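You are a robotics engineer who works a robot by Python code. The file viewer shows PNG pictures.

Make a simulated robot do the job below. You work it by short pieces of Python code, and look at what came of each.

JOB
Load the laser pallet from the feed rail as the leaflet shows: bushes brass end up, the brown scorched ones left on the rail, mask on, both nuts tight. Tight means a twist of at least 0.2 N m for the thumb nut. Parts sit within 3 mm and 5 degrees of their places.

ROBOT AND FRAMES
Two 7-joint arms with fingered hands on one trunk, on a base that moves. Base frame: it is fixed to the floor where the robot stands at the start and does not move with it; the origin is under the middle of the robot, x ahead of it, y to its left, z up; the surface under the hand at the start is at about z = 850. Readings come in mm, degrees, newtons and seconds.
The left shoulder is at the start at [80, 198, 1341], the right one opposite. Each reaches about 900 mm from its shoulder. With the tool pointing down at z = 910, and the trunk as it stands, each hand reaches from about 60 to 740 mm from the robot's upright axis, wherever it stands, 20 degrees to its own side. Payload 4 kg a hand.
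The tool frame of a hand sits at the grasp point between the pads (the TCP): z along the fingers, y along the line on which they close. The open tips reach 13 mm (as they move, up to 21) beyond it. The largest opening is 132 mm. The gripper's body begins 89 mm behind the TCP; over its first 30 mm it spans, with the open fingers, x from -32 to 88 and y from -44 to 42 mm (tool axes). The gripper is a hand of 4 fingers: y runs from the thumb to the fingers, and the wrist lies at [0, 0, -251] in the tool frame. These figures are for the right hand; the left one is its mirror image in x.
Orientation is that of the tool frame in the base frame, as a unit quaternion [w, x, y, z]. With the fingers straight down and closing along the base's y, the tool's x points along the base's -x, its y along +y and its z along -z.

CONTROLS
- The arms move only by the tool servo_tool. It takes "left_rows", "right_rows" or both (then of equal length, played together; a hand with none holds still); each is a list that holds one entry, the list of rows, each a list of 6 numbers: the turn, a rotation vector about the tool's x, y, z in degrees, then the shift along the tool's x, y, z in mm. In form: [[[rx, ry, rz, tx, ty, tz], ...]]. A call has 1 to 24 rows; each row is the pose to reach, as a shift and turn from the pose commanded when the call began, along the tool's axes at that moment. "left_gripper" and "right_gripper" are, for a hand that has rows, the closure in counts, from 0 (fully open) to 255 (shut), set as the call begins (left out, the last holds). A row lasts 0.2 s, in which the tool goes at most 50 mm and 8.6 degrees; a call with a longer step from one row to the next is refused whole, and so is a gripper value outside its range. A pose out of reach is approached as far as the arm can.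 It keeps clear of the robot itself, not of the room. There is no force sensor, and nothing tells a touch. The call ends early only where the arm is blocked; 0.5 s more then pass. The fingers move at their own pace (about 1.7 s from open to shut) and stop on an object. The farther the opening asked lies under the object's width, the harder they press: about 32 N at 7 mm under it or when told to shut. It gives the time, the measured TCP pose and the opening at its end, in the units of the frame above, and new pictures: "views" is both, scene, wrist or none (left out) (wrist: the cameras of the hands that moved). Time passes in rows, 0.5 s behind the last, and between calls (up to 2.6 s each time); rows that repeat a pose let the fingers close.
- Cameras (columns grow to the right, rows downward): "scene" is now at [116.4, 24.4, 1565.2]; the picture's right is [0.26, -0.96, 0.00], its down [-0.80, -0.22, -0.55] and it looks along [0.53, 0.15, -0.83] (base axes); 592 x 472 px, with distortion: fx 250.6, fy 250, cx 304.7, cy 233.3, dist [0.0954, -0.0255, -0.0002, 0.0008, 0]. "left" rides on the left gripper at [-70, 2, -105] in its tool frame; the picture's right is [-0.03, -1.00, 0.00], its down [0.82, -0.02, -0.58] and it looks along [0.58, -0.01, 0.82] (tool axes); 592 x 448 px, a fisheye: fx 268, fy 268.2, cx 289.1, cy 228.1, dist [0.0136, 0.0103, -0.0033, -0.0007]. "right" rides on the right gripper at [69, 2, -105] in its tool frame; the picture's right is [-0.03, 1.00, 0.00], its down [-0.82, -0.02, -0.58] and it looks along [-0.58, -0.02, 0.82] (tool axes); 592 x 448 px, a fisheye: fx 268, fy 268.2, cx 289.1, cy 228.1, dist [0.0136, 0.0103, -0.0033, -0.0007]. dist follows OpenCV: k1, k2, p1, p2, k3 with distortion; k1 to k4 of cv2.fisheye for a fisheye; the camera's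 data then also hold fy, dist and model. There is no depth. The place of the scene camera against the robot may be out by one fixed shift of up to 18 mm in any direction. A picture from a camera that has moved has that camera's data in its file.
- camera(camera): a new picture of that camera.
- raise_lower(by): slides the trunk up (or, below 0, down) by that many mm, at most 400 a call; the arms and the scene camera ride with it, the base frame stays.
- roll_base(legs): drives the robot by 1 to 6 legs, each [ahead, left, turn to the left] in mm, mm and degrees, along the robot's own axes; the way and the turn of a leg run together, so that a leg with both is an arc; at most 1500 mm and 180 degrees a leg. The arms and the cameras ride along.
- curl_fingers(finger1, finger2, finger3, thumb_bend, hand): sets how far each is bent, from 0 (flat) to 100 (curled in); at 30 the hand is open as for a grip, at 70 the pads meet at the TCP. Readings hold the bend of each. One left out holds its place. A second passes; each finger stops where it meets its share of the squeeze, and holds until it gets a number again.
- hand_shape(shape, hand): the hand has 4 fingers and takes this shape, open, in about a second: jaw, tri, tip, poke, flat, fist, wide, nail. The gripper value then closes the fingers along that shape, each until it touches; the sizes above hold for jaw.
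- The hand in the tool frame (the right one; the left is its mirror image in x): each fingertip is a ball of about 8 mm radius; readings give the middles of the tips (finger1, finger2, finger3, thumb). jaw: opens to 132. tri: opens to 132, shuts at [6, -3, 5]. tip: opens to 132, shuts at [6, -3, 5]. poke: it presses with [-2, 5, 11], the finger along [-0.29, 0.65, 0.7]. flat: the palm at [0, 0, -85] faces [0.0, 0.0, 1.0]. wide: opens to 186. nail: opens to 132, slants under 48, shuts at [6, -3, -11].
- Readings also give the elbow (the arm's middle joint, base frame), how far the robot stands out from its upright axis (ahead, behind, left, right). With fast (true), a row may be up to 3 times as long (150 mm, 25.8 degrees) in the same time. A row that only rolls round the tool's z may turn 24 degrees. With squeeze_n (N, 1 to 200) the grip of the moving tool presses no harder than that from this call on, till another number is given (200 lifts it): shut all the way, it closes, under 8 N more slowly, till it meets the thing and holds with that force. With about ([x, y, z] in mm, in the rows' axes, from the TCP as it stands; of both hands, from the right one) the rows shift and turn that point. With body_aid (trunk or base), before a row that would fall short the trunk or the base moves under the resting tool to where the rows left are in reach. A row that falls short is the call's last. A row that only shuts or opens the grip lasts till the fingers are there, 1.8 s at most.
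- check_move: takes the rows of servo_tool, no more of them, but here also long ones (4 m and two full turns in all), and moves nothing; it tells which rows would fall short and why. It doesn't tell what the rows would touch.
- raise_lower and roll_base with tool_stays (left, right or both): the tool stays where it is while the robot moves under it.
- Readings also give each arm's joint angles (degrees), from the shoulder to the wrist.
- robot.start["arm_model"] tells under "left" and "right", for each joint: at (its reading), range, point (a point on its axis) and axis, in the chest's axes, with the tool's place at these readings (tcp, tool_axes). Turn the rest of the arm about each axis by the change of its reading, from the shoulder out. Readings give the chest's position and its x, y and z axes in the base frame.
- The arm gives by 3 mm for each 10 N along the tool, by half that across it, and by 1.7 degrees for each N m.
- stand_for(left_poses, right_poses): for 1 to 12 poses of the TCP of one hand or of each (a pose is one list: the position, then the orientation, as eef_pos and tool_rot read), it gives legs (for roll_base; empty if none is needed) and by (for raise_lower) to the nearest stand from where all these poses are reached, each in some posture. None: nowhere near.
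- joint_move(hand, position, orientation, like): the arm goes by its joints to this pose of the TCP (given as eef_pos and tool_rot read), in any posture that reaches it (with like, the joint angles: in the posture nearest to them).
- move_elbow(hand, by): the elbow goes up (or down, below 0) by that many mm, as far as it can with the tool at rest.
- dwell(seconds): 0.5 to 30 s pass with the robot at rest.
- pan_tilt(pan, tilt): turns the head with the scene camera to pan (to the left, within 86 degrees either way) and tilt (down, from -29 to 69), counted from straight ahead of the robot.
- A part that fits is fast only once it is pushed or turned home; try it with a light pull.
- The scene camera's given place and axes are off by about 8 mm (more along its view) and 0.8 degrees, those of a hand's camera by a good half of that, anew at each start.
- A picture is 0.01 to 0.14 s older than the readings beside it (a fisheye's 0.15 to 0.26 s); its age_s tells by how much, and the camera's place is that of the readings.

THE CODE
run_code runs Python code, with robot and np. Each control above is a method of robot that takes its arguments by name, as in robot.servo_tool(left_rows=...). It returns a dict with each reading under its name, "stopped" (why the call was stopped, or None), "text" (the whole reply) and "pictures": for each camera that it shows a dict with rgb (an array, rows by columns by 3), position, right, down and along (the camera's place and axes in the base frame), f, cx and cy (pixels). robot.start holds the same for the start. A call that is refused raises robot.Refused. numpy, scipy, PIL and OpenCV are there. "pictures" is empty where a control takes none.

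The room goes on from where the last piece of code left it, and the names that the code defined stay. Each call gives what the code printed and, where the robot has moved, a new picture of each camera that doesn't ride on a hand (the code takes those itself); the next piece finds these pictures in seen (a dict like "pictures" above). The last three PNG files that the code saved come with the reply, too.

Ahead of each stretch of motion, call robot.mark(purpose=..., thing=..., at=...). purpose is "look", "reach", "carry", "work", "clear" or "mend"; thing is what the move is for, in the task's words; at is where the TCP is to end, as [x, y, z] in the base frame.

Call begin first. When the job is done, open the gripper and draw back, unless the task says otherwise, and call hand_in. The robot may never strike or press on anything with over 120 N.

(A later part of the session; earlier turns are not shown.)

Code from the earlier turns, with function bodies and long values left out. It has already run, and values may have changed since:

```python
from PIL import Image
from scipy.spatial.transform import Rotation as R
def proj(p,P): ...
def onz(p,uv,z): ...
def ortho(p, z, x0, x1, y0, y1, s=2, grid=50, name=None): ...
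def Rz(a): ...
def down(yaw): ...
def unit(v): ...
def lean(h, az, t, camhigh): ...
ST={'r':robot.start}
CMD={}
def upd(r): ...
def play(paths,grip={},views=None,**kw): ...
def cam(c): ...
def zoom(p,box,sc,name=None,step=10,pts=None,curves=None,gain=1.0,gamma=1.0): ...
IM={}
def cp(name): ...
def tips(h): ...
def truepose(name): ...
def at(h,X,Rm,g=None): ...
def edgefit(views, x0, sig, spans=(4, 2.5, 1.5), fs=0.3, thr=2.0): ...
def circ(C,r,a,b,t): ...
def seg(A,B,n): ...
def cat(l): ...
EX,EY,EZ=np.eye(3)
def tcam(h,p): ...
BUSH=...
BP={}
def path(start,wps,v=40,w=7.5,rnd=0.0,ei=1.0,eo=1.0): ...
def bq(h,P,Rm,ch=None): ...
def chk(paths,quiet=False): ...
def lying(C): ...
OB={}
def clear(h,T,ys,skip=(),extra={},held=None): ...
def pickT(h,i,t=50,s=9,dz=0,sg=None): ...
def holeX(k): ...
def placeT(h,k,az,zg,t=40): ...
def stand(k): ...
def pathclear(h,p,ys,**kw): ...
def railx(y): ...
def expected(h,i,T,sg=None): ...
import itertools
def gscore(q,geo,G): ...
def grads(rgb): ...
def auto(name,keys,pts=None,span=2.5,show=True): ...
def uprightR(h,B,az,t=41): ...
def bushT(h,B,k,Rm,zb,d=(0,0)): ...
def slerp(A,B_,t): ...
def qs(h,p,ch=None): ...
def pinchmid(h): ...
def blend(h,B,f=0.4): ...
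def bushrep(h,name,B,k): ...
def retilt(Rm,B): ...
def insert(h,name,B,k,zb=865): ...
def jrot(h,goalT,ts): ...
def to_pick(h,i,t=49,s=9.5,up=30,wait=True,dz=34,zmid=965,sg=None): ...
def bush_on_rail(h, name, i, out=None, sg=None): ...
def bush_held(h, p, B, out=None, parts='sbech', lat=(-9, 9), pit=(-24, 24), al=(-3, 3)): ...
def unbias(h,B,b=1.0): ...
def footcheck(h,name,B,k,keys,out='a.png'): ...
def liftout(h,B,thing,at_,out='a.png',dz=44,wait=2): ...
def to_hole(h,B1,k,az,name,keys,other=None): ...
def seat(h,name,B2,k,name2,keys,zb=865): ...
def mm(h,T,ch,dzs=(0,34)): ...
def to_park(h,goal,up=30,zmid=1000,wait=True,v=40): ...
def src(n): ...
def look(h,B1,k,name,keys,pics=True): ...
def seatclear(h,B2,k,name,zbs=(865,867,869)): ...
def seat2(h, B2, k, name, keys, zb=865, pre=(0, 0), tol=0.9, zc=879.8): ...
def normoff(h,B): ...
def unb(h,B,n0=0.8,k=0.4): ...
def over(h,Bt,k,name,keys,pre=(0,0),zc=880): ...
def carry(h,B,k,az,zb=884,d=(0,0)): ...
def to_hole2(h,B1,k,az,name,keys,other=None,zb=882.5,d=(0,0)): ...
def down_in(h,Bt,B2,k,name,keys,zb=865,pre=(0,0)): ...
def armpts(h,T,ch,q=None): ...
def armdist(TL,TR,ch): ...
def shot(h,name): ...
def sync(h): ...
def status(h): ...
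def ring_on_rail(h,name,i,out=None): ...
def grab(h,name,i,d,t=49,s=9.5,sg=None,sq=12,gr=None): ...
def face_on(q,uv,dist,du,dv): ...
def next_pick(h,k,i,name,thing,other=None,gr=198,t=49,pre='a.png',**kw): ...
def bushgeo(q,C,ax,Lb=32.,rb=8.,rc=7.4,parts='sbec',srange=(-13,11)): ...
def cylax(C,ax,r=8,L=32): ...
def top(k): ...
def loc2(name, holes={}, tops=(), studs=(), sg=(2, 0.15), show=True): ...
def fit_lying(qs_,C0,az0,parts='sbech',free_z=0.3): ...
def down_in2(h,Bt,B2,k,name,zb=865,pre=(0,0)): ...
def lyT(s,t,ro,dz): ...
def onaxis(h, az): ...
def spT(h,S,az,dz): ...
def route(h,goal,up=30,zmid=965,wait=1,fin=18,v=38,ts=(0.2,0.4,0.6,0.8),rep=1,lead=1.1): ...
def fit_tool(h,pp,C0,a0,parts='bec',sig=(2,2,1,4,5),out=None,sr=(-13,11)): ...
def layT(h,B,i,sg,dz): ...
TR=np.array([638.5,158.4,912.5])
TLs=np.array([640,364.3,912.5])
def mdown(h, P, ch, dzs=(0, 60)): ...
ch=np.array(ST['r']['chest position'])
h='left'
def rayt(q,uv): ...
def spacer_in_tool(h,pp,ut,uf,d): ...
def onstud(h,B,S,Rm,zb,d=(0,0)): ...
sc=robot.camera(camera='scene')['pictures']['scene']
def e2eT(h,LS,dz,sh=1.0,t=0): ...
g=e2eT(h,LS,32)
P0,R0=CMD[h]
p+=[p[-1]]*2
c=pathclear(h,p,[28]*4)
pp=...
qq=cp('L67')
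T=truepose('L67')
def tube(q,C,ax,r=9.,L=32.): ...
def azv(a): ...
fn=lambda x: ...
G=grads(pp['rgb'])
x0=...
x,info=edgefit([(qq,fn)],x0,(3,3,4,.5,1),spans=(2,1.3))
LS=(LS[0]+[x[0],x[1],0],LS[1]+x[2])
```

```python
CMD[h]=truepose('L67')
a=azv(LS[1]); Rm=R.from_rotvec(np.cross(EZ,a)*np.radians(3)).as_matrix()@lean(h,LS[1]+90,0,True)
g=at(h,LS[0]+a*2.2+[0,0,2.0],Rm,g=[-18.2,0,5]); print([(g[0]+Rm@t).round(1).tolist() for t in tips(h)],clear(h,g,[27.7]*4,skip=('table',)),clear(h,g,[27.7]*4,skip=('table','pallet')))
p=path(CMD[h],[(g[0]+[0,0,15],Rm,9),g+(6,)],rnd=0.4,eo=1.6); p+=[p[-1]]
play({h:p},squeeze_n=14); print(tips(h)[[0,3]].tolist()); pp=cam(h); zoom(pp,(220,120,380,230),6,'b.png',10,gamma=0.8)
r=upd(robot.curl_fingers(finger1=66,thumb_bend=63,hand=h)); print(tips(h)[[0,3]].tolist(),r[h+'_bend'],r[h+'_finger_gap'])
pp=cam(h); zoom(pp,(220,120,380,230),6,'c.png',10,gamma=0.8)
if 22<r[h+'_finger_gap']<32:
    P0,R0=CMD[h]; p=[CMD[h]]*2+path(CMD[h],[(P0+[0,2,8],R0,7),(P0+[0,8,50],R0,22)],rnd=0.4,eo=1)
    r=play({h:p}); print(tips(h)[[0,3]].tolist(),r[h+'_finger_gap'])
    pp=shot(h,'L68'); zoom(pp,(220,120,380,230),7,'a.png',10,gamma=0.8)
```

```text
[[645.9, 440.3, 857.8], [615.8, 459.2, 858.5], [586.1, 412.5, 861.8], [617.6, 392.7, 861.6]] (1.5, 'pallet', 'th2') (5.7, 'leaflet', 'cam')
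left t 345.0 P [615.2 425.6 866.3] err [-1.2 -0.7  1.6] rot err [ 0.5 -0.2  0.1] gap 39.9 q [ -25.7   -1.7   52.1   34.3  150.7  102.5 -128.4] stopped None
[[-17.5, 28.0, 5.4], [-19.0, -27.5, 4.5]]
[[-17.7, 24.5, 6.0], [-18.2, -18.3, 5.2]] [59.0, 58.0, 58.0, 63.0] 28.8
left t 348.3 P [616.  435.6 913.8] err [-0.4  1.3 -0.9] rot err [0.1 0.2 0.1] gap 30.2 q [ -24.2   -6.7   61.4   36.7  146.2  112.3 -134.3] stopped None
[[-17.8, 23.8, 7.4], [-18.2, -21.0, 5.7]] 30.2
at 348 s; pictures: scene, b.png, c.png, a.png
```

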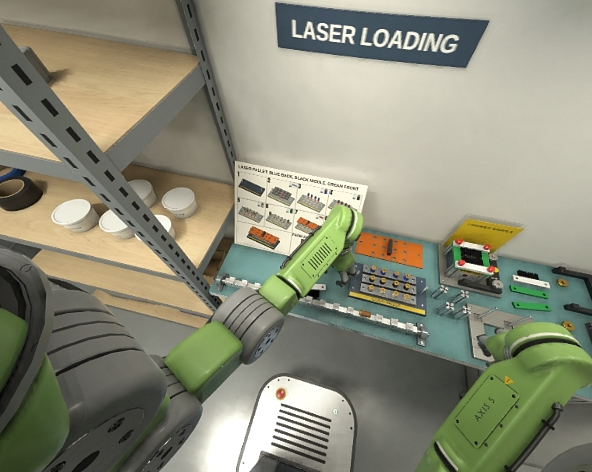

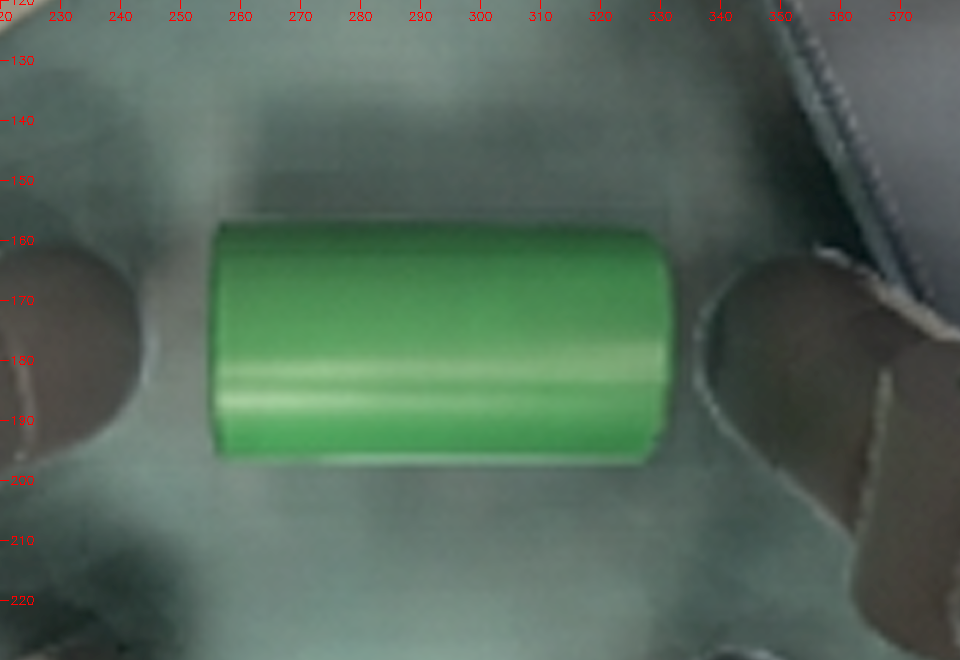

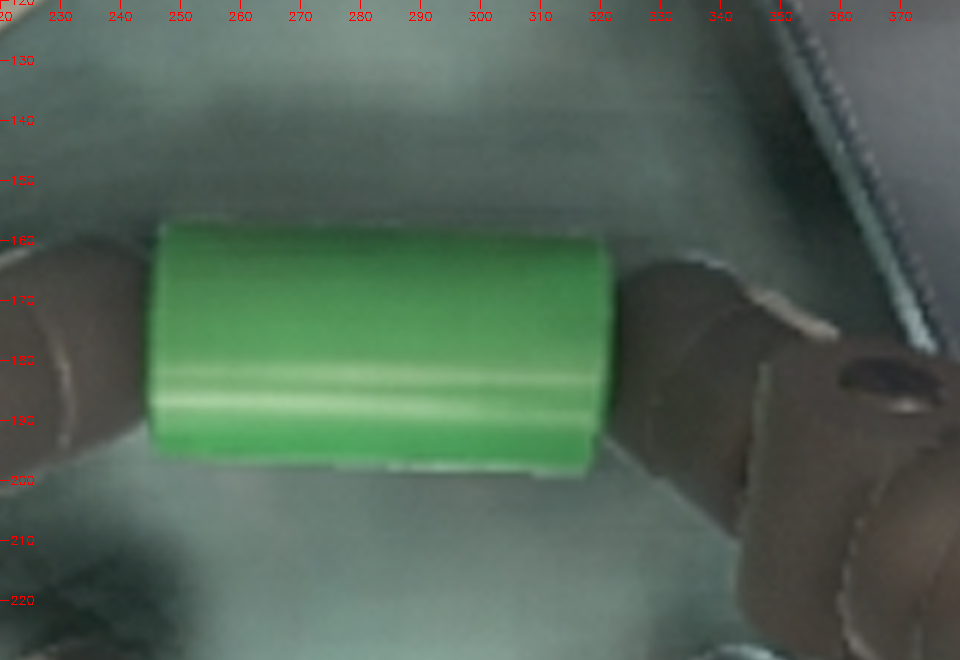

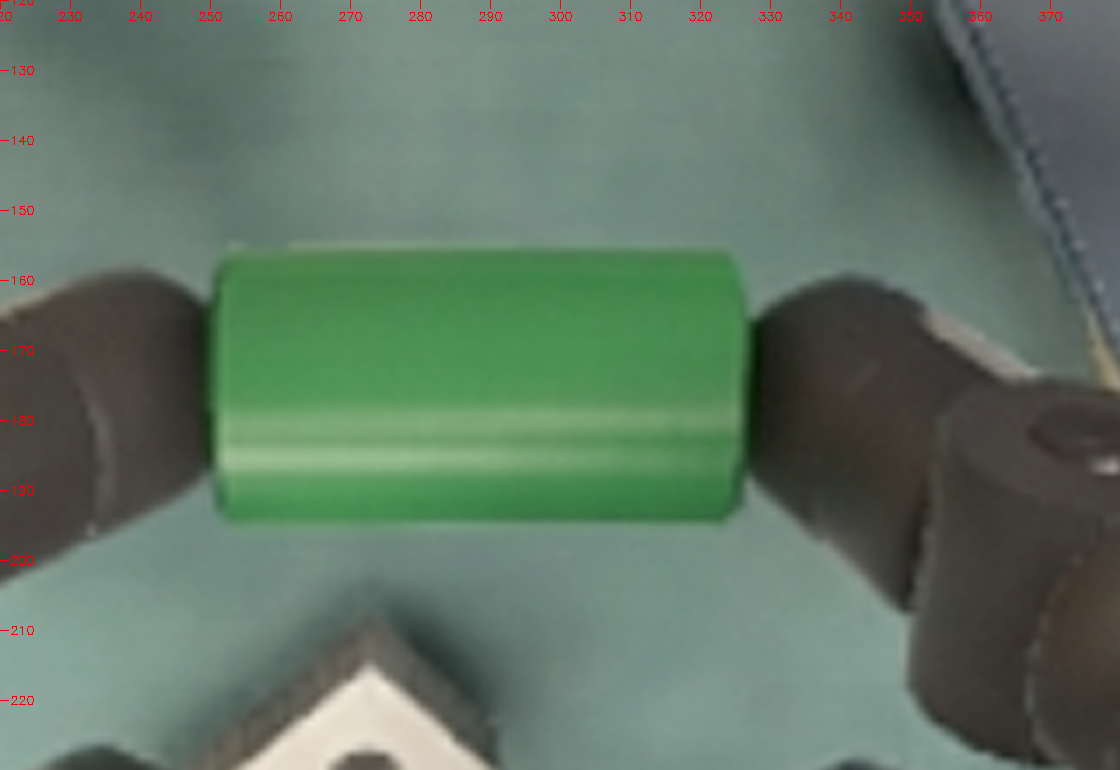

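```python
q=tcam(h,pp); C0=pinchmid(h); a0=unit(tips(h)[0]-tips(h)[3]); e2=unit(np.cross(a0,EZ)); e3=np.cross(e2,a0)
get=lambda x:(C0+x[0]*a0+x[1]*e2+x[2]*e3,unit(a0+np.radians(x[3])*e2+np.radians(x[4])*e3))
x,info=edgefit([(q,lambda x:tube(q,*get(x)))],np.zeros(5),(2,2,.7,4,2),spans=(4,2,1.3)); St=get(x); print(St,x.round(1),info)
ch=np.array(ST['r']['chest position'])
Rm=lean(h,180,0,True); v=Rm@St[1]; tgt=Rz(-0.45)@np.array([0,np.sign(v[1]),0.]); w_=np.cross(v,tgt); Rm=R.from_rotvec(unit(w_)*np.arctan2(np.linalg.norm(w_),v@tgt)).as_matrix()@Rm
CR=BP[7]+[0.5,0,1.2]; g=(CR+[0,0,12]-Rm@St[0],Rm)
print(mm(h,pickT(h,7,49,8),ch,(0,44)),clear(h,(g[0]-[0,0,12],Rm),[24,28,28,21]),clear(h,(g[0]-[0,0,12],Rm),[28]*4))
p=route(h,g,up=0,wait=0,zmid=(922,928,930,927),fin=7,v=22,rep=2,lead=1.15); qs(h,p); c=pathclear(h,p,[24,28,28,21]); print([int((T[0]+T[1]@St[0])[2]) for T in p])
if c>2 and chk({h:p},True):
    robot.mark(purpose='mend',thing='green spacer to a rail cradle for a new grip',at=[float(v) for v in g[0]])
    r=play({h:p}); print(tips(h)[[0,3]].tolist()); pp=shot(h,'L69'); qq=cp('L69')
    zoom(pp,(130,80,450,260),3.7,'a.png',20,gamma=0.8,pts=proj(qq,[BP[i]+[dx,dy,-4] for i in (6,7,8,9) for dy in (-10,10) for dx in (-9,9)]))
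```

```text
(array([-17.5,   0.8,  10.5]), array([0., 1., 0.])) [-0.4  0.5  4.   1.3 -0.7] {'n': 38, 'N': 42, 'med': 0.3, 'inl': 0.92, 'sd': [0.16, 0.19, 0.37, 0.74, 1.46]}
-1 (6.2, 'rail', 'th2') (5.9, 'rail', 'th2')
margins [28, 28, 29, 29, 30, 31, 31, 32, 32, 32, 32, 32] q5 [135, 134, 132, 131] q7 [-142, -131, -119, -113]
least clearance (18.1, 'rail', 'th2') row 9 of 12
[908, 915, 920, 923, 925, 924, 922, 917, 913, 913, 913, 913]
left t 351.6 P [499.1 500.3 924.6] err [-0.1  2.   0.9] rot err [ 0.1  0.4 -0.4] gap 28.3 q [ -25.9  -43.1   75.4   62.8  138.8  118.1 -106.2] stopped None
[[-18.3, 25.2, 7.7], [-19.3, -19.2, 6.1]]
at 352 s; pictures: scene, a.png
```

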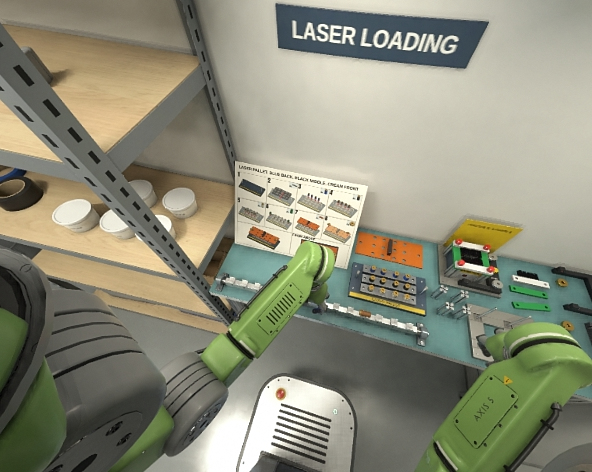

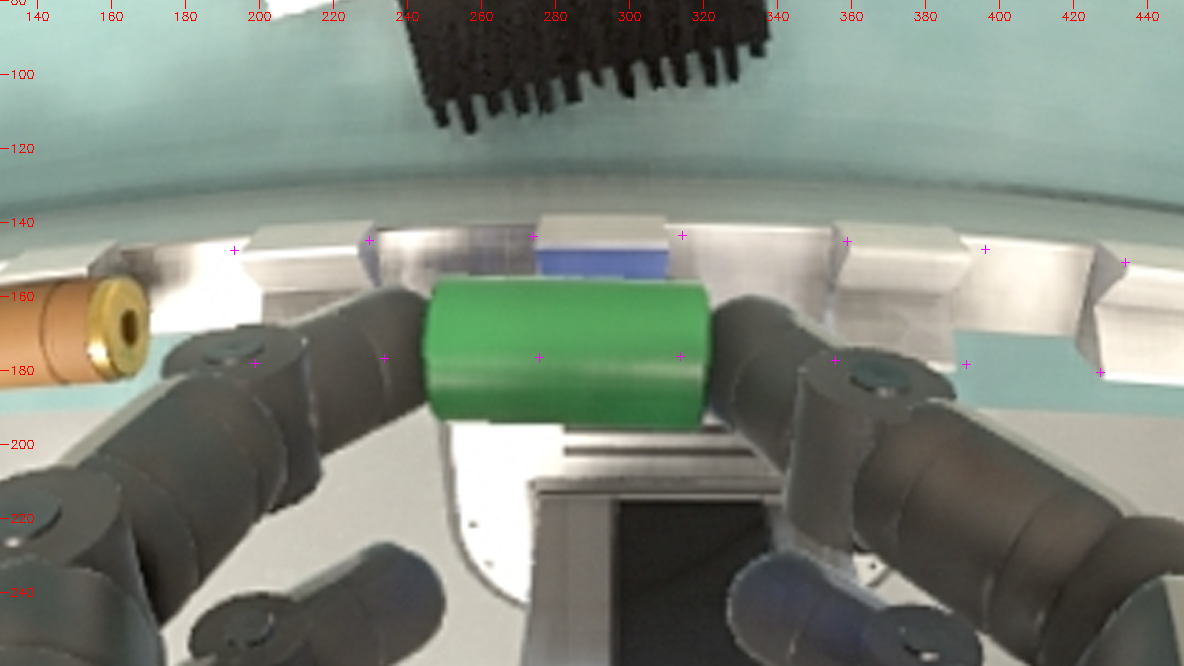

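```python
T=truepose('L69'); print(T[0]-CMD[h][0]); print(onz(qq,(164.5,168.3),900),BP[5]-[0,16,0],onz(qq,(275,147),896),onz(qq,(310.5,147),896))
q=tcam(h,pp); C0=pinchmid(h)+[0.5,0,3]; a0=St[1]
x,info=edgefit([(q,lambda x:tube(q,*get(x)))],np.zeros(5),(2,2,.7,4,2),spans=(4,2,1.3)); St=get(x); print(St,x.round(1),info,T[0]+T[1]@St[0],T[1]@St[1])
print([mm(h,pickT(h,7,t,8,0,-1),ch,(0,44)) for t in (45,49,52)],[mm(h,pickT(h,6,t,8,0,-1),ch,(0,44)) for t in (45,49,52)])
```

```text
[-0.7  2.4  0.3]
[[516.5 568.7 900. ]] [516.9 567.7 900. ] [[523.6 508.3 896. ]] [[523.4 490.6 896. ]]
(array([-18. ,   3.1,   8.6]), array([-0. ,  1. ,  0.1])) [ 0.   0.3 -1.3 -2.8  2.4] {'n': 40, 'N': 42, 'med': 0.36, 'inl': 0.78, 'sd': [0.17, 0.15, 0.35, 0.76, 1.57]} [516.6 503.2 915.4] [ 0.1  1.  -0. ]
[16, 14, 10] [19, 15, 14]
at 352 s; pictures: none, as the robot has not moved
```

```python
CMD[h]=truepose('L69'); P0,R0=CMD[h]; Rm=Rz(2)@R0; g=at(h,P0+R0@St[0]+[-1.1,-3.8,-13.4],Rm,g=St[0])
p=path(CMD[h],[(g[0]+[0,0,7],Rm,5),g+(4,)],rnd=0.4,eo=1.5); p+=[p[-1]]
r=play({h:p}); print(tips(h)[[0,3]].tolist()); pp=cam(h); zoom(pp,(200,110,380,230),5,'b.png',20,gamma=0.8)
BUSH[7]=('green',-1); BP7=BP[7].copy(); BP[7]=BP7+[0,0,1.2]
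OB['b7']=cylax(BP[7],EY,9)
g=pickT(h,7,50,6.5,34); p=route(h,g,up=24,wait=2,zmid=(938,945,948,948),fin=10,v=22,rep=2); qs(h,p); c=pathclear(h,p[3:],[29]*4)
if c>1 and chk({h:p},True):
    robot.mark(purpose='mend',thing='green spacer, gripped anew near one end',at=[float(v) for v in pickT(h,7,50,6.5)[0]])
    play({h:p},grip={h:172}); pp=shot(h,'L70'); qq=cp('L70'); zoom(pp,(200,100,380,270),6,'a.png',20,gamma=0.8,pts=proj(qq,bushgeo(qq,BP[7],-EY,rb=9,rc=8.5,parts='sbe')[0]))
```

```text
left t 352.9 P [498.  494.2 911. ] err [ 0.5 -2.1  0.4] rot err [ 0.2 -0.1  0.3] gap 28.3 q [ -27.2  -41.1   72.7   62.1  139.7  116.3 -101.7] stopped None
[[-18.3, 25.2, 7.7], [-19.3, -19.2, 6.1]]
margins [32, 32, 32, 32, 29, 27, 23, 22, 18, 17, 18, 18, 19, 17, 14, 15, 12, 13, 13, 13, 13, 13] q5 [131, 130, 117, 105, 99, 89, 84, 84] q7 [-112, -111, -94, -73, -47, -26, -16, -16]
least clearance (11.2, 'b7', 'f12') row 0 of 19
left t 358.8 P [516.5 473.1 927.8] err [ 0.4 -2.6  2.2] rot err [ 0.2 -0.1  0.2] gap 41.8 q [-49.6   4.4  50.4  21.4  82.9 152.6 -17.6] stopped None
at 359 s; pictures: scene, b.png, a.png
```

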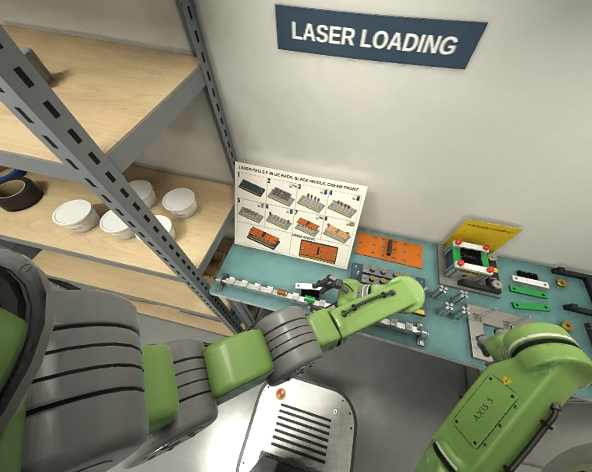

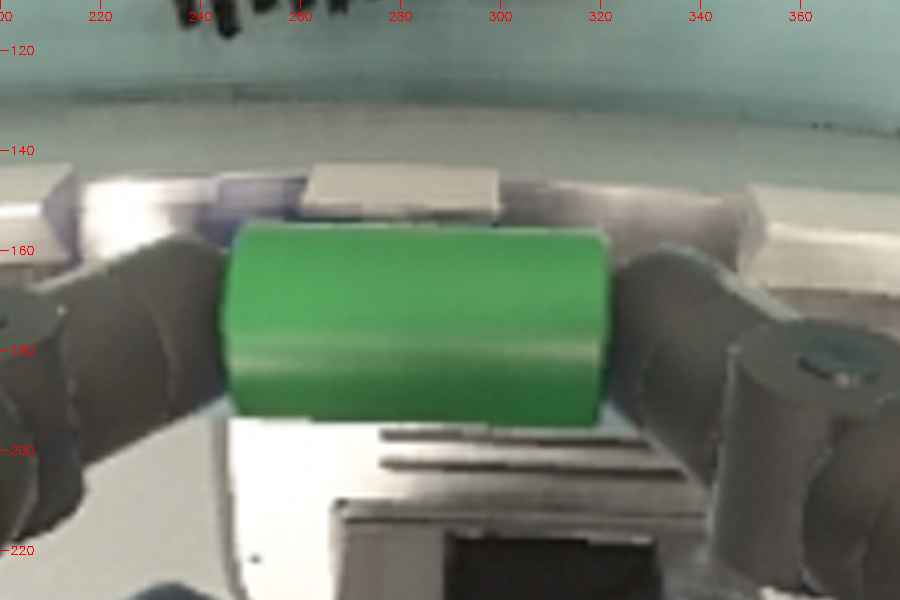

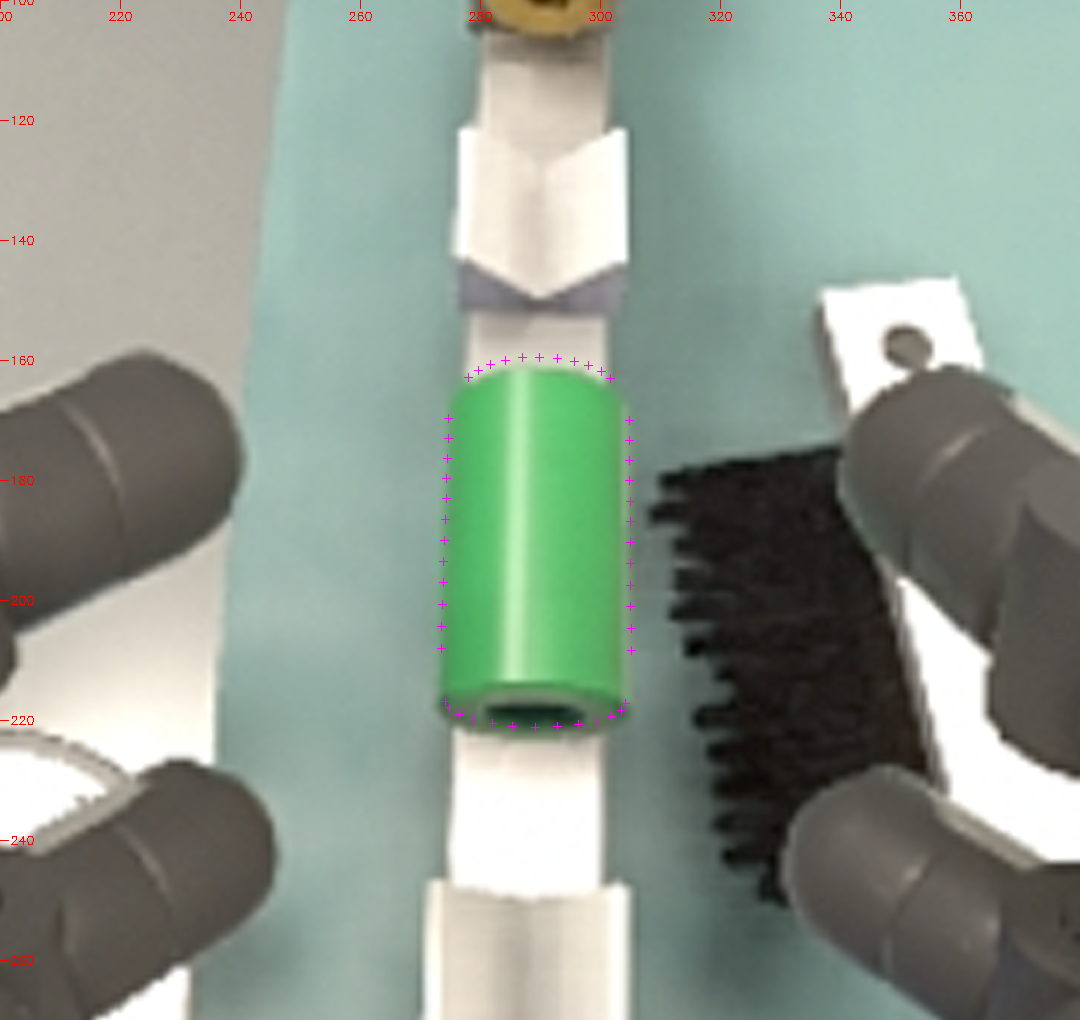

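```python
def tubegeo(q,C,ax,parts='sbeh',r=9.):
    ax=unit(ax); v=q['position']-C; vp=v-ax*(v@ax); D=max(np.linalg.norm(vp),9.01); e1=unit(vp); e2=np.cross(ax,e1); th=np.arccos(r/D); o=[]
    if 's' in parts:
        for sg in (1,-1):
            n=e1*np.cos(th)+sg*e2*np.sin(th); o.append(seg(C-ax*14+n*(r-.1),C-ax*2+n*(r-.1),12))
    if 'b' in parts: o.append(circ(C+ax*16,8.5,e1,e2,np.r_[np.linspace(125,235,9),np.linspace(-50,50,9)]))
    if 'h' in parts: o.append(circ(C+ax*16,5.0,e1,e2,np.arange(0,360,30)))
    if 'e' in parts: o.append(circ(C-ax*15.6,r-.2,e1,e2,np.linspace(-62,62,11)))
    return cat(o)
def tube_held(h,pp,B,out=None,lat=(-8,8),pit=(-12,12),al=(-3,3),parts='sbeh'):
    q=tcam(h,pp); ax0=unit(B[1]); e2=unit(EY-ax0*(ax0@EY)); e3=np.cross(ax0,e2); m=pinchmid(h); s0=(m-B[0])@ax0
    def get(x):
        ax=unit(ax0+np.tan(np.radians(x[3]))*e2+np.tan(np.radians(x[4]))*e3); return m+x[0]*e2+x[2]*e3-ax*(s0-x[1]),ax
    fn=lambda x:tubegeo(q,*get(x),parts=parts); G=grads(pp['rgb']); sc=lambda x:gscore(q,fn(np.array(x,float)),G)
    c=sorted(itertools.product(np.arange(-1.4,1.5,.7),np.arange(al[0],al[1]+.1,.75),[0],np.arange(lat[0],lat[1]+.1,2),np.arange(pit[0],pit[1]+.1,4)),key=sc)[-4:]
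    x,info=max([edgefit([(q,fn)],np.array(x0,float),(1.5,2,.45,3,4),spans=(1.8,1.2)) for x0 in c],key=lambda a:sc(a[0])); C,ax=get(x)
    print('held',C.round(1).tolist(),'pinch at %.1f'%(s0-x[1]),'angle %.1f lat %.1f'%(np.degrees(np.arctan2(abs(ax[0]),-ax[2])),np.degrees(np.arcsin(ax[1]))),'norm %.1f'%normoff(h,(C,ax))[0],info)
    if out: zoom(pp,(225,95,355,235),8,out,20,pts=proj(q,fn(x)[0]),gamma=0.8)
    return C,ax
print(truepose('L70')[0]-CMD[h][0]); CMD[h]=truepose('L70'); off=np.array([-0.1,-1.0,0])
a=pickT(h,7,50,6.5,13); b=pickT(h,7,50,6.5,-0.3)
p=path(CMD[h],[(a[0]+off,a[1],13),(b[0]+off,b[1],7)],rnd=0.4,eo=1.6); play({h:p},grip={h:194},squeeze_n=15)
r=upd(robot.curl_fingers(finger1=70,thumb_bend=66,hand=h)); print(tips(h)[[0,3]].tolist(),r[h+'_bend'],r[h+'_finger_gap'])
B=expected(h,7,(b[0],b[1])); zoom(cam(h),(225,95,355,235),6,'b.png',20,gamma=0.8)
if 12<r[h+'_finger_gap']<18.3:
    del OB['b7']; robot.mark(purpose='carry',thing='green spacer onto the left stud',at=[640.,364.,900.])
    P0,R0=CMD[h]; p=[CMD[h]]*2+path(CMD[h],[(P0+[0,0,8],R0,7),(P0+[0,0,44],R0,22)],rnd=0.4,eo=1)
    r=play({h:p}); print(tips(h)[[0,3]].tolist(),r[h+'_finger_gap']); pp=shot(h,'L71'); B1=tube_held(h,pp,B,'a.png')
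```

```text
[-0.1 -2.4  1.8]
left t 360.4 P [516.9 475.8 890.8] err [ 0.9  1.1 -0.5] rot err [-0.1  0.1  0.5] gap 30.0 q [-49.3  10.2  36.3  26.5  89.6 145.4 -10. ] stopped None
[[-17.5, 14.3, 6.9], [-17.6, -14.7, 4.4]] [65.0, 60.0, 61.0, 65.0] 15.1
left t 363.7 P [515.3 473.8 933.2] err [-0.7 -0.9 -2.1] rot err [-0.2  0.   0.2] gap 13.3 q [-49.4   2.5  53.4  21.4  81.6 154.1 -19.5] stopped None
[[-17.7, 13.5, 7.2], [-19.6, -14.0, 6.7]] 13.3
held [-22.7, 0.5, 11.5] pinch at 6.1 angle 40.6 lat -2.0 norm -0.1 {'n': 54, 'N': 65, 'med': 0.26, 'inl': 0.87, 'sd': [0.05, 0.12, 0.24, 0.23, 0.31]}
at 364 s; pictures: scene, b.png, a.png
```

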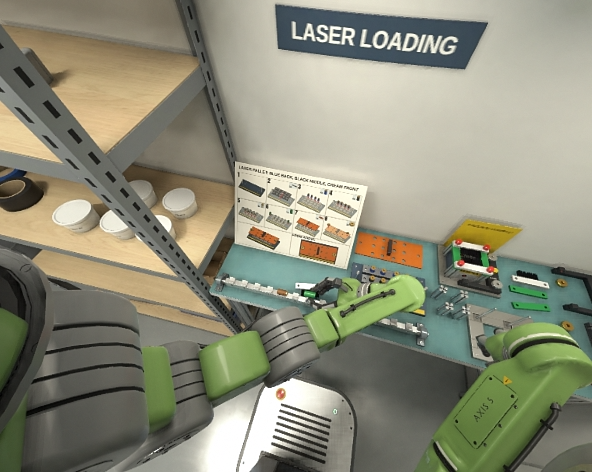

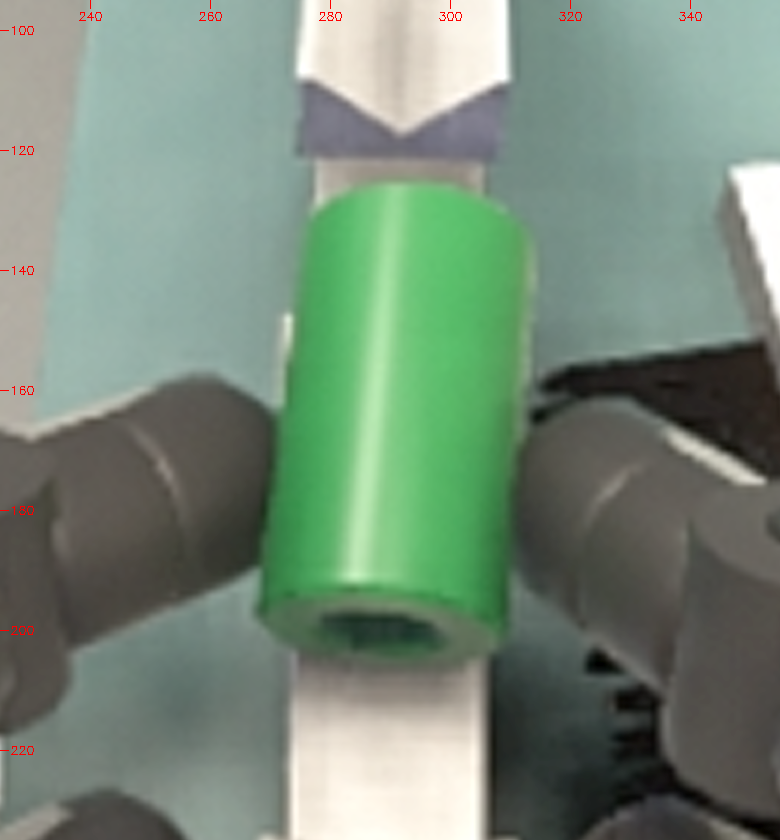

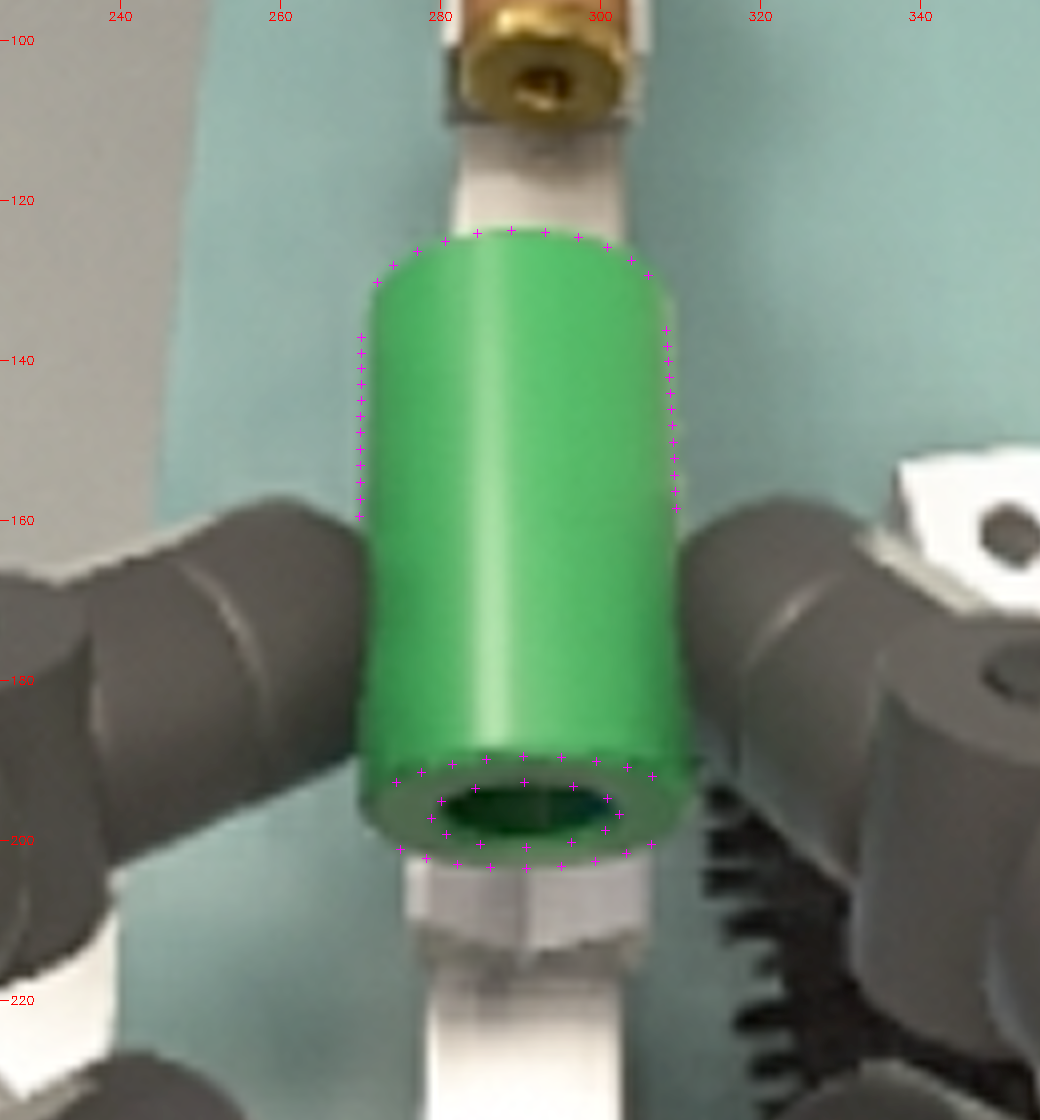

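```python
ch=np.array(ST['r']['chest position']); Bs=unbias(h,B1,-0.2)
for az in (190,205,220,235):
    Rm=uprightR(h,Bs,az); print(az,[(zb,clear(h,onstud(h,Bs,TLs,Rm,zb),[14,23,23,14],skip=('tL',))[:2],clear(h,onstud(h,Bs,TLs,Rm,zb),[23]*4,skip=('tL',))[:2]) for zb in (874,870,866)],mm(h,onstud(h,Bs,TLs,Rm,870),ch,(0,50,70)))
```

```text
190 [(874, (6.9, 'Y4'), (4.8, 'Y4')), (870, (3.7, 'Y4'), (0.8, 'Y4')), (866, (1.1, 'Y4'), (-3.0, 'Y4'))] 44
205 [(874, (6.4, 'Y4'), (4.9, 'Y4')), (870, (3.2, 'Y4'), (1.0, 'Y4')), (866, (0.3, 'Y4'), (-2.7, 'Y4'))] 36
220 [(874, (9.6, 'Y4'), (9.0, 'Y4')), (870, (6.8, 'Y4'), (6.1, 'Y4')), (866, (4.0, 'Y4'), (3.6, 'Y4'))] 27
235 [(874, (13.0, 'X4'), (8.7, 'X4')), (870, (10.3, 'X4'), (5.8, 'X4')), (866, (7.7, 'X4'), (3.3, 'X4'))] 12
at 364 s; pictures: none, as the robot has not moved
```

```python
import inspect
status()
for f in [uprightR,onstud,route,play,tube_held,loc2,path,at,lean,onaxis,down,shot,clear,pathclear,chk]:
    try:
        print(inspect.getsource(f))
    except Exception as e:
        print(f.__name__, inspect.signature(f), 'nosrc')
print(Bs, TLs, TR)
```

```text
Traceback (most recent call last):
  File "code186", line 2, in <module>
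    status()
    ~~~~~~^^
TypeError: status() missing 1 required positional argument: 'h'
at 364 s; pictures: none, as the robot has not moved
```

```python
import inspect,types
status('left'); status('right')
G_=dict(globals())
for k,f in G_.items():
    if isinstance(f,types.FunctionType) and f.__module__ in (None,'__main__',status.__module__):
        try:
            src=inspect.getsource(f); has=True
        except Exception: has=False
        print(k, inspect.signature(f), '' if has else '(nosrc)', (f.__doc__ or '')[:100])
print(Bs, TLs, TR)
```

```text
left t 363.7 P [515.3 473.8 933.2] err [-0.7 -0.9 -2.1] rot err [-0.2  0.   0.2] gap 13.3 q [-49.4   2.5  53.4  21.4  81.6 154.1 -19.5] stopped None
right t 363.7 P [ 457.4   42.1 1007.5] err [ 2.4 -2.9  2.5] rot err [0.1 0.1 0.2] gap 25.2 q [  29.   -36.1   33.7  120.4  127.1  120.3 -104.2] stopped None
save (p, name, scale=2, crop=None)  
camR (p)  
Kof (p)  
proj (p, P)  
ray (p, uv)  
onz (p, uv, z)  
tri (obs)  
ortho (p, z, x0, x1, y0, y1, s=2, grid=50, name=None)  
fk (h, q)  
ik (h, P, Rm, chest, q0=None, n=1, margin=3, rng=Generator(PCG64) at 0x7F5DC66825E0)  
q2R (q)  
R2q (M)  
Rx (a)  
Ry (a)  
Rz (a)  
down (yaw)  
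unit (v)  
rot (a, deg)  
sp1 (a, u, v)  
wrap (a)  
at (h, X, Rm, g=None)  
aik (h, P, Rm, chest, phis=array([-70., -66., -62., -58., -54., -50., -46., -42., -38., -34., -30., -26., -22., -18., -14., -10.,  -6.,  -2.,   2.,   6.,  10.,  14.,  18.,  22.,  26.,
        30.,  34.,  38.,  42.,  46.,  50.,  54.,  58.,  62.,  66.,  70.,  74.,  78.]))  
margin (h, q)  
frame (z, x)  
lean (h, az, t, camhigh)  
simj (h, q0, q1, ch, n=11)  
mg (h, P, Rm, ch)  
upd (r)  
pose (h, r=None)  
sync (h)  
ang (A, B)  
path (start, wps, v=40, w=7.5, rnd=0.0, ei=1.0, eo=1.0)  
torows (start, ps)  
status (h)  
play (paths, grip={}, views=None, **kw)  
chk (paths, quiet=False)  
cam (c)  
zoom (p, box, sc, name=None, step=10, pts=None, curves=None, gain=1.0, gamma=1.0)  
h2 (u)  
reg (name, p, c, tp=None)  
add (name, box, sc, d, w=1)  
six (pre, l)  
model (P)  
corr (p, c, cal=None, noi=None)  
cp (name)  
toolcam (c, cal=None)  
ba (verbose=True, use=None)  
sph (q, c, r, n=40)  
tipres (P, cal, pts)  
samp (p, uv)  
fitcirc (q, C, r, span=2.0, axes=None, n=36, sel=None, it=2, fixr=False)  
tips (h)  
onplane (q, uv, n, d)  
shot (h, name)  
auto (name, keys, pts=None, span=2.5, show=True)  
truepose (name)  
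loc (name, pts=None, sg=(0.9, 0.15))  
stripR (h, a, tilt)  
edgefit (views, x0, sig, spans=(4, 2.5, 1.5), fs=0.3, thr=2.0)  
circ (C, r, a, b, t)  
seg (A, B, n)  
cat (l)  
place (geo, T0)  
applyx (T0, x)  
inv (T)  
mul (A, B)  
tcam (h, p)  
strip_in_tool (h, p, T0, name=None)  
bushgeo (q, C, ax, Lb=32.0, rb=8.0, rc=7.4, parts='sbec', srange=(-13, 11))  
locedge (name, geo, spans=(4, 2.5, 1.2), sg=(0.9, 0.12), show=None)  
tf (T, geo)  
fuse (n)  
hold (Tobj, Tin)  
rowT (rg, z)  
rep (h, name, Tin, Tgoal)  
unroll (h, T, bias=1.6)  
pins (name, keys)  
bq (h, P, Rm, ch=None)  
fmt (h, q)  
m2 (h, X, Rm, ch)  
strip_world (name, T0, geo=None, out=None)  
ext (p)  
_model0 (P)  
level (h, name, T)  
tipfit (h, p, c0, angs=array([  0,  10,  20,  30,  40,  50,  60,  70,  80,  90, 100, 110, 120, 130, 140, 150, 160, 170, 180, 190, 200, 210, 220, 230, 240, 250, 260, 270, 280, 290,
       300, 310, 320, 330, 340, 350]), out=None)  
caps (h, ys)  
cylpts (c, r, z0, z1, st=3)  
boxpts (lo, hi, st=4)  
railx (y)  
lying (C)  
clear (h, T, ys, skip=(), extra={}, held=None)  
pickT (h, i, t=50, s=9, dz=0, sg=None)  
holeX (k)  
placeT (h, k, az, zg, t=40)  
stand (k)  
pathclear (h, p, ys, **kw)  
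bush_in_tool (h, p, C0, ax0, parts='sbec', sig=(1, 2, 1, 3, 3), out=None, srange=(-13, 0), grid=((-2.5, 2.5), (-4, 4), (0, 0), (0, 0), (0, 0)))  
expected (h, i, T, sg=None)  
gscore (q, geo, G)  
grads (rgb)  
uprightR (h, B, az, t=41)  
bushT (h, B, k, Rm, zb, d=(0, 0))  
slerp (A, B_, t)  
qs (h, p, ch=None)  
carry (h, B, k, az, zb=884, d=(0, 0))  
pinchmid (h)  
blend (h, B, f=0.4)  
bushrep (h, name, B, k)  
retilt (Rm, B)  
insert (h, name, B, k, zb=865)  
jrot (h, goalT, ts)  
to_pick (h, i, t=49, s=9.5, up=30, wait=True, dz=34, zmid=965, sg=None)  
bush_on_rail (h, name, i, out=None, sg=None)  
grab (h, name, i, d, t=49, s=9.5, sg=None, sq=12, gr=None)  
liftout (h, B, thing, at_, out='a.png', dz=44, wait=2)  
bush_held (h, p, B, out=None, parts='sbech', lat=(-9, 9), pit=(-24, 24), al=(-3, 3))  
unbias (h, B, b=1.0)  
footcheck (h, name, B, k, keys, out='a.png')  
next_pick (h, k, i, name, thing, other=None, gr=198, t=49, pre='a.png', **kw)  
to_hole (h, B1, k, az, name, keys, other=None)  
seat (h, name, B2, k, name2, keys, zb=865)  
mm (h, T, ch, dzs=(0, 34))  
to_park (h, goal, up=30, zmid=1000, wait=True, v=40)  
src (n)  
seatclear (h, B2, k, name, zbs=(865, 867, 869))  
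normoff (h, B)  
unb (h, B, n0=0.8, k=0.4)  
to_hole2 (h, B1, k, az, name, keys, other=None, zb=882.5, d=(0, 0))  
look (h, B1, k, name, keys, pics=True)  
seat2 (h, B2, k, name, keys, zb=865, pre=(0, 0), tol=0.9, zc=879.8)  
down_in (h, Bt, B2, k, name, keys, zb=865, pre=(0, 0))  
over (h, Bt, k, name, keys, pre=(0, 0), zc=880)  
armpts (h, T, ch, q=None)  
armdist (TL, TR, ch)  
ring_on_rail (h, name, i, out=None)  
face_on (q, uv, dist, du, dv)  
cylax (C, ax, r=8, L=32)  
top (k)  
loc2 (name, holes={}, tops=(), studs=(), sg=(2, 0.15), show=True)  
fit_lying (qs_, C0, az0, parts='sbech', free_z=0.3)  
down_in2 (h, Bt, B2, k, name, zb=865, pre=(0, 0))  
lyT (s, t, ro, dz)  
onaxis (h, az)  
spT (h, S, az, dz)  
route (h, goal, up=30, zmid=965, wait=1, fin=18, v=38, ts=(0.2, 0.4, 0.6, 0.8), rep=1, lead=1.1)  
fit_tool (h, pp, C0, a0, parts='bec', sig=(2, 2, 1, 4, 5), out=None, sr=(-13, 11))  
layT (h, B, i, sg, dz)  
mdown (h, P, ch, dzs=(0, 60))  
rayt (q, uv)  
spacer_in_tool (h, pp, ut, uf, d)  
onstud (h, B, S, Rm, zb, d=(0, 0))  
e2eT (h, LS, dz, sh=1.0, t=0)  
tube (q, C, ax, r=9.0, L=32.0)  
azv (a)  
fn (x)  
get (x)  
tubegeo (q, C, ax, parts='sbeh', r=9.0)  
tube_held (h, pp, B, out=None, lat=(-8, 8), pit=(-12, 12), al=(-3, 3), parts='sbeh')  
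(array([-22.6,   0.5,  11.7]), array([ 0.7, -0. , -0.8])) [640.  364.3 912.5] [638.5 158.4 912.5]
at 364 s; pictures: none, as the robot has not moved
```

```python
h='left'
ch=np.array(ST['r']['chest position'],float); print(ch, CMD[h][0])
for az in (205,215,222,230):
    Rm=uprightR(h,Bs,az)
    g=onstud(h,Bs,TLs,Rm,919)
    g2=onstud(h,Bs,TLs,Rm,868)
    print(az,g[0].round(1),mm(h,g2,ch,(0,50)),clear(h,g2,(13,13,13,13)) if False else '')
Rm=uprightR(h,Bs,222); g=onstud(h,Bs,TLs,Rm,919)
p=route(h,g,up=0,wait=0,zmid=962,fin=8,rep=2)
for T in p:
    C=T[0]+T[1]@Bs[0]; a=T[1]@Bs[1]
    print(T[0].round(0),'centre',C.round(0),'low',(min((C+16*a)[2],(C-16*a)[2])-9*np.sqrt(1-a[2]**2)).round(0),'axis',a.round(2))
chk({h:p}); qs(h,p)
print(tips(h))
```

```text
[ 138.9  434.3 1431.3] [516.  474.7 935.3]
205 [648.8 368.1 958.6] 36 
215 [648.1 369.5 958.6] 28 
222 [647.4 370.5 958.6] 23 
230 [646.4 371.4 958.6] 17 
[521. 471. 938.] centre [519. 494. 948.] low 939.0 axis [ 0.1 -1.   0. ]
[531. 463. 944.] centre [526. 487. 952.] low 943.0 axis [ 0.1 -1.   0. ]
[541. 455. 949.] centre [534. 479. 957.] low 947.0 axis [ 0.2 -1.   0.1]
[550. 448. 954.] centre [541. 470. 960.] low 949.0 axis [ 0.3 -1.   0.1]
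[560. 440. 957.] centre [548. 463. 961.] low 949.0 axis [ 0.3 -0.9  0.2]
[569. 433. 959.] centre [555. 455. 960.] low 947.0 axis [ 0.4 -0.9  0.3]
[578. 426. 961.] centre [562. 447. 960.] low 946.0 axis [ 0.4 -0.9  0.3]
[587. 420. 963.] centre [570. 438. 959.] low 944.0 axis [ 0.4 -0.8  0.4]
[595. 413. 965.] centre [577. 430. 958.] low 943.0 axis [ 0.4 -0.8  0.5]
[603. 407. 967.] centre [584. 422. 958.] low 941.0 axis [ 0.4 -0.7  0.6]
[611. 401. 969.] centre [592. 414. 957.] low 940.0 axis [ 0.4 -0.6  0.7]
[618. 395. 971.] centre [600. 406. 957.] low 939.0 axis [ 0.4 -0.6  0.7]
[625. 389. 972.] centre [607. 398. 956.] low 938.0 axis [ 0.4 -0.5  0.8]
[632. 384. 974.] centre [615. 390. 956.] low 937.0 axis [ 0.3 -0.4  0.9]
[637. 379. 975.] centre [622. 382. 955.] low 936.0 axis [ 0.3 -0.3  0.9]
[641. 376. 973.] centre [627. 377. 952.] low 934.0 axis [ 0.2 -0.2  0.9]
[643. 374. 971.] centre [632. 372. 948.] low 931.0 axis [ 0.1 -0.1  1. ]
[646. 372. 968.] centre [636. 368. 945.] low 928.0 axis [ 0.1 -0.1  1. ]
[647. 371. 964.] centre [640. 365. 940.] low 924.0 axis [ 0. -0.  1.]
[647. 370. 959.] centre [640. 364. 936.] low 920.0 axis [-0. -0.  1.]
[647. 370. 959.] centre [640. 364. 935.] low 919.0 axis [-0. -0.  1.]
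[647. 370. 959.] centre [640. 364. 935.] low 919.0 axis [-0. -0.  1.]
[647. 370. 959.] centre [640. 364. 935.] low 919.0 axis [-0. -0.  1.]
23 rows: every row is in reach
margins [14, 13, 17, 15, 19, 20, 21, 24, 24, 27, 30, 30, 32, 35, 37, 38, 41, 41, 35, 34, 34, 34, 34] q5 [85, 83, 86, 89, 92, 95, 97, 99] q7 [-11, 8, 35, 61, 86, 111, 133, 137]
[[-17.7  13.5   7.2]
 [ 17.6  24.3   5.4]
 [ 17.8 -22.6   5.4]
 [-19.6 -14.    6.7]]
at 364 s; pictures: scene
```

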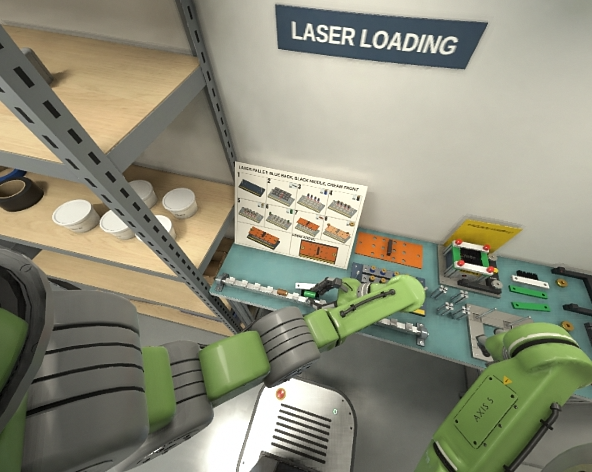

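```python
robot.mark(purpose='carry',thing='green spacer',at=[float(v) for v in onstud(h,Bs,TLs,Rm,868)[0].round(0)])
play({h:p})
shot(h,'L72'); pp=IM['L72']['p']
Image.fromarray(pp['rgb']).resize((1184,896),Image.BICUBIC).save('a.png')
B2=tube_held(h,pp,Bs,out='b.png')
print(B2)
```

```text
left t 368.3 P [648.1 369.9 960. ] err [ 0.7 -0.6  1.4] rot err [-0.2 -0.2  0. ] gap 13.3 q [-50.   22.5   7.3  67.5  96.9 121.9 133.9] stopped None
held [-22.9, 0.3, 11.3] pinch at 6.0 angle 41.1 lat -1.3 norm -0.3 {'n': 56, 'N': 65, 'med': 0.17, 'inl': 0.96, 'sd': [0.06, 0.11, 0.23, 0.24, 0.33]}
(array([-22.9,   0.3,  11.3]), array([ 0.7, -0. , -0.8]))
at 368 s; pictures: scene, a.png, b.png
```

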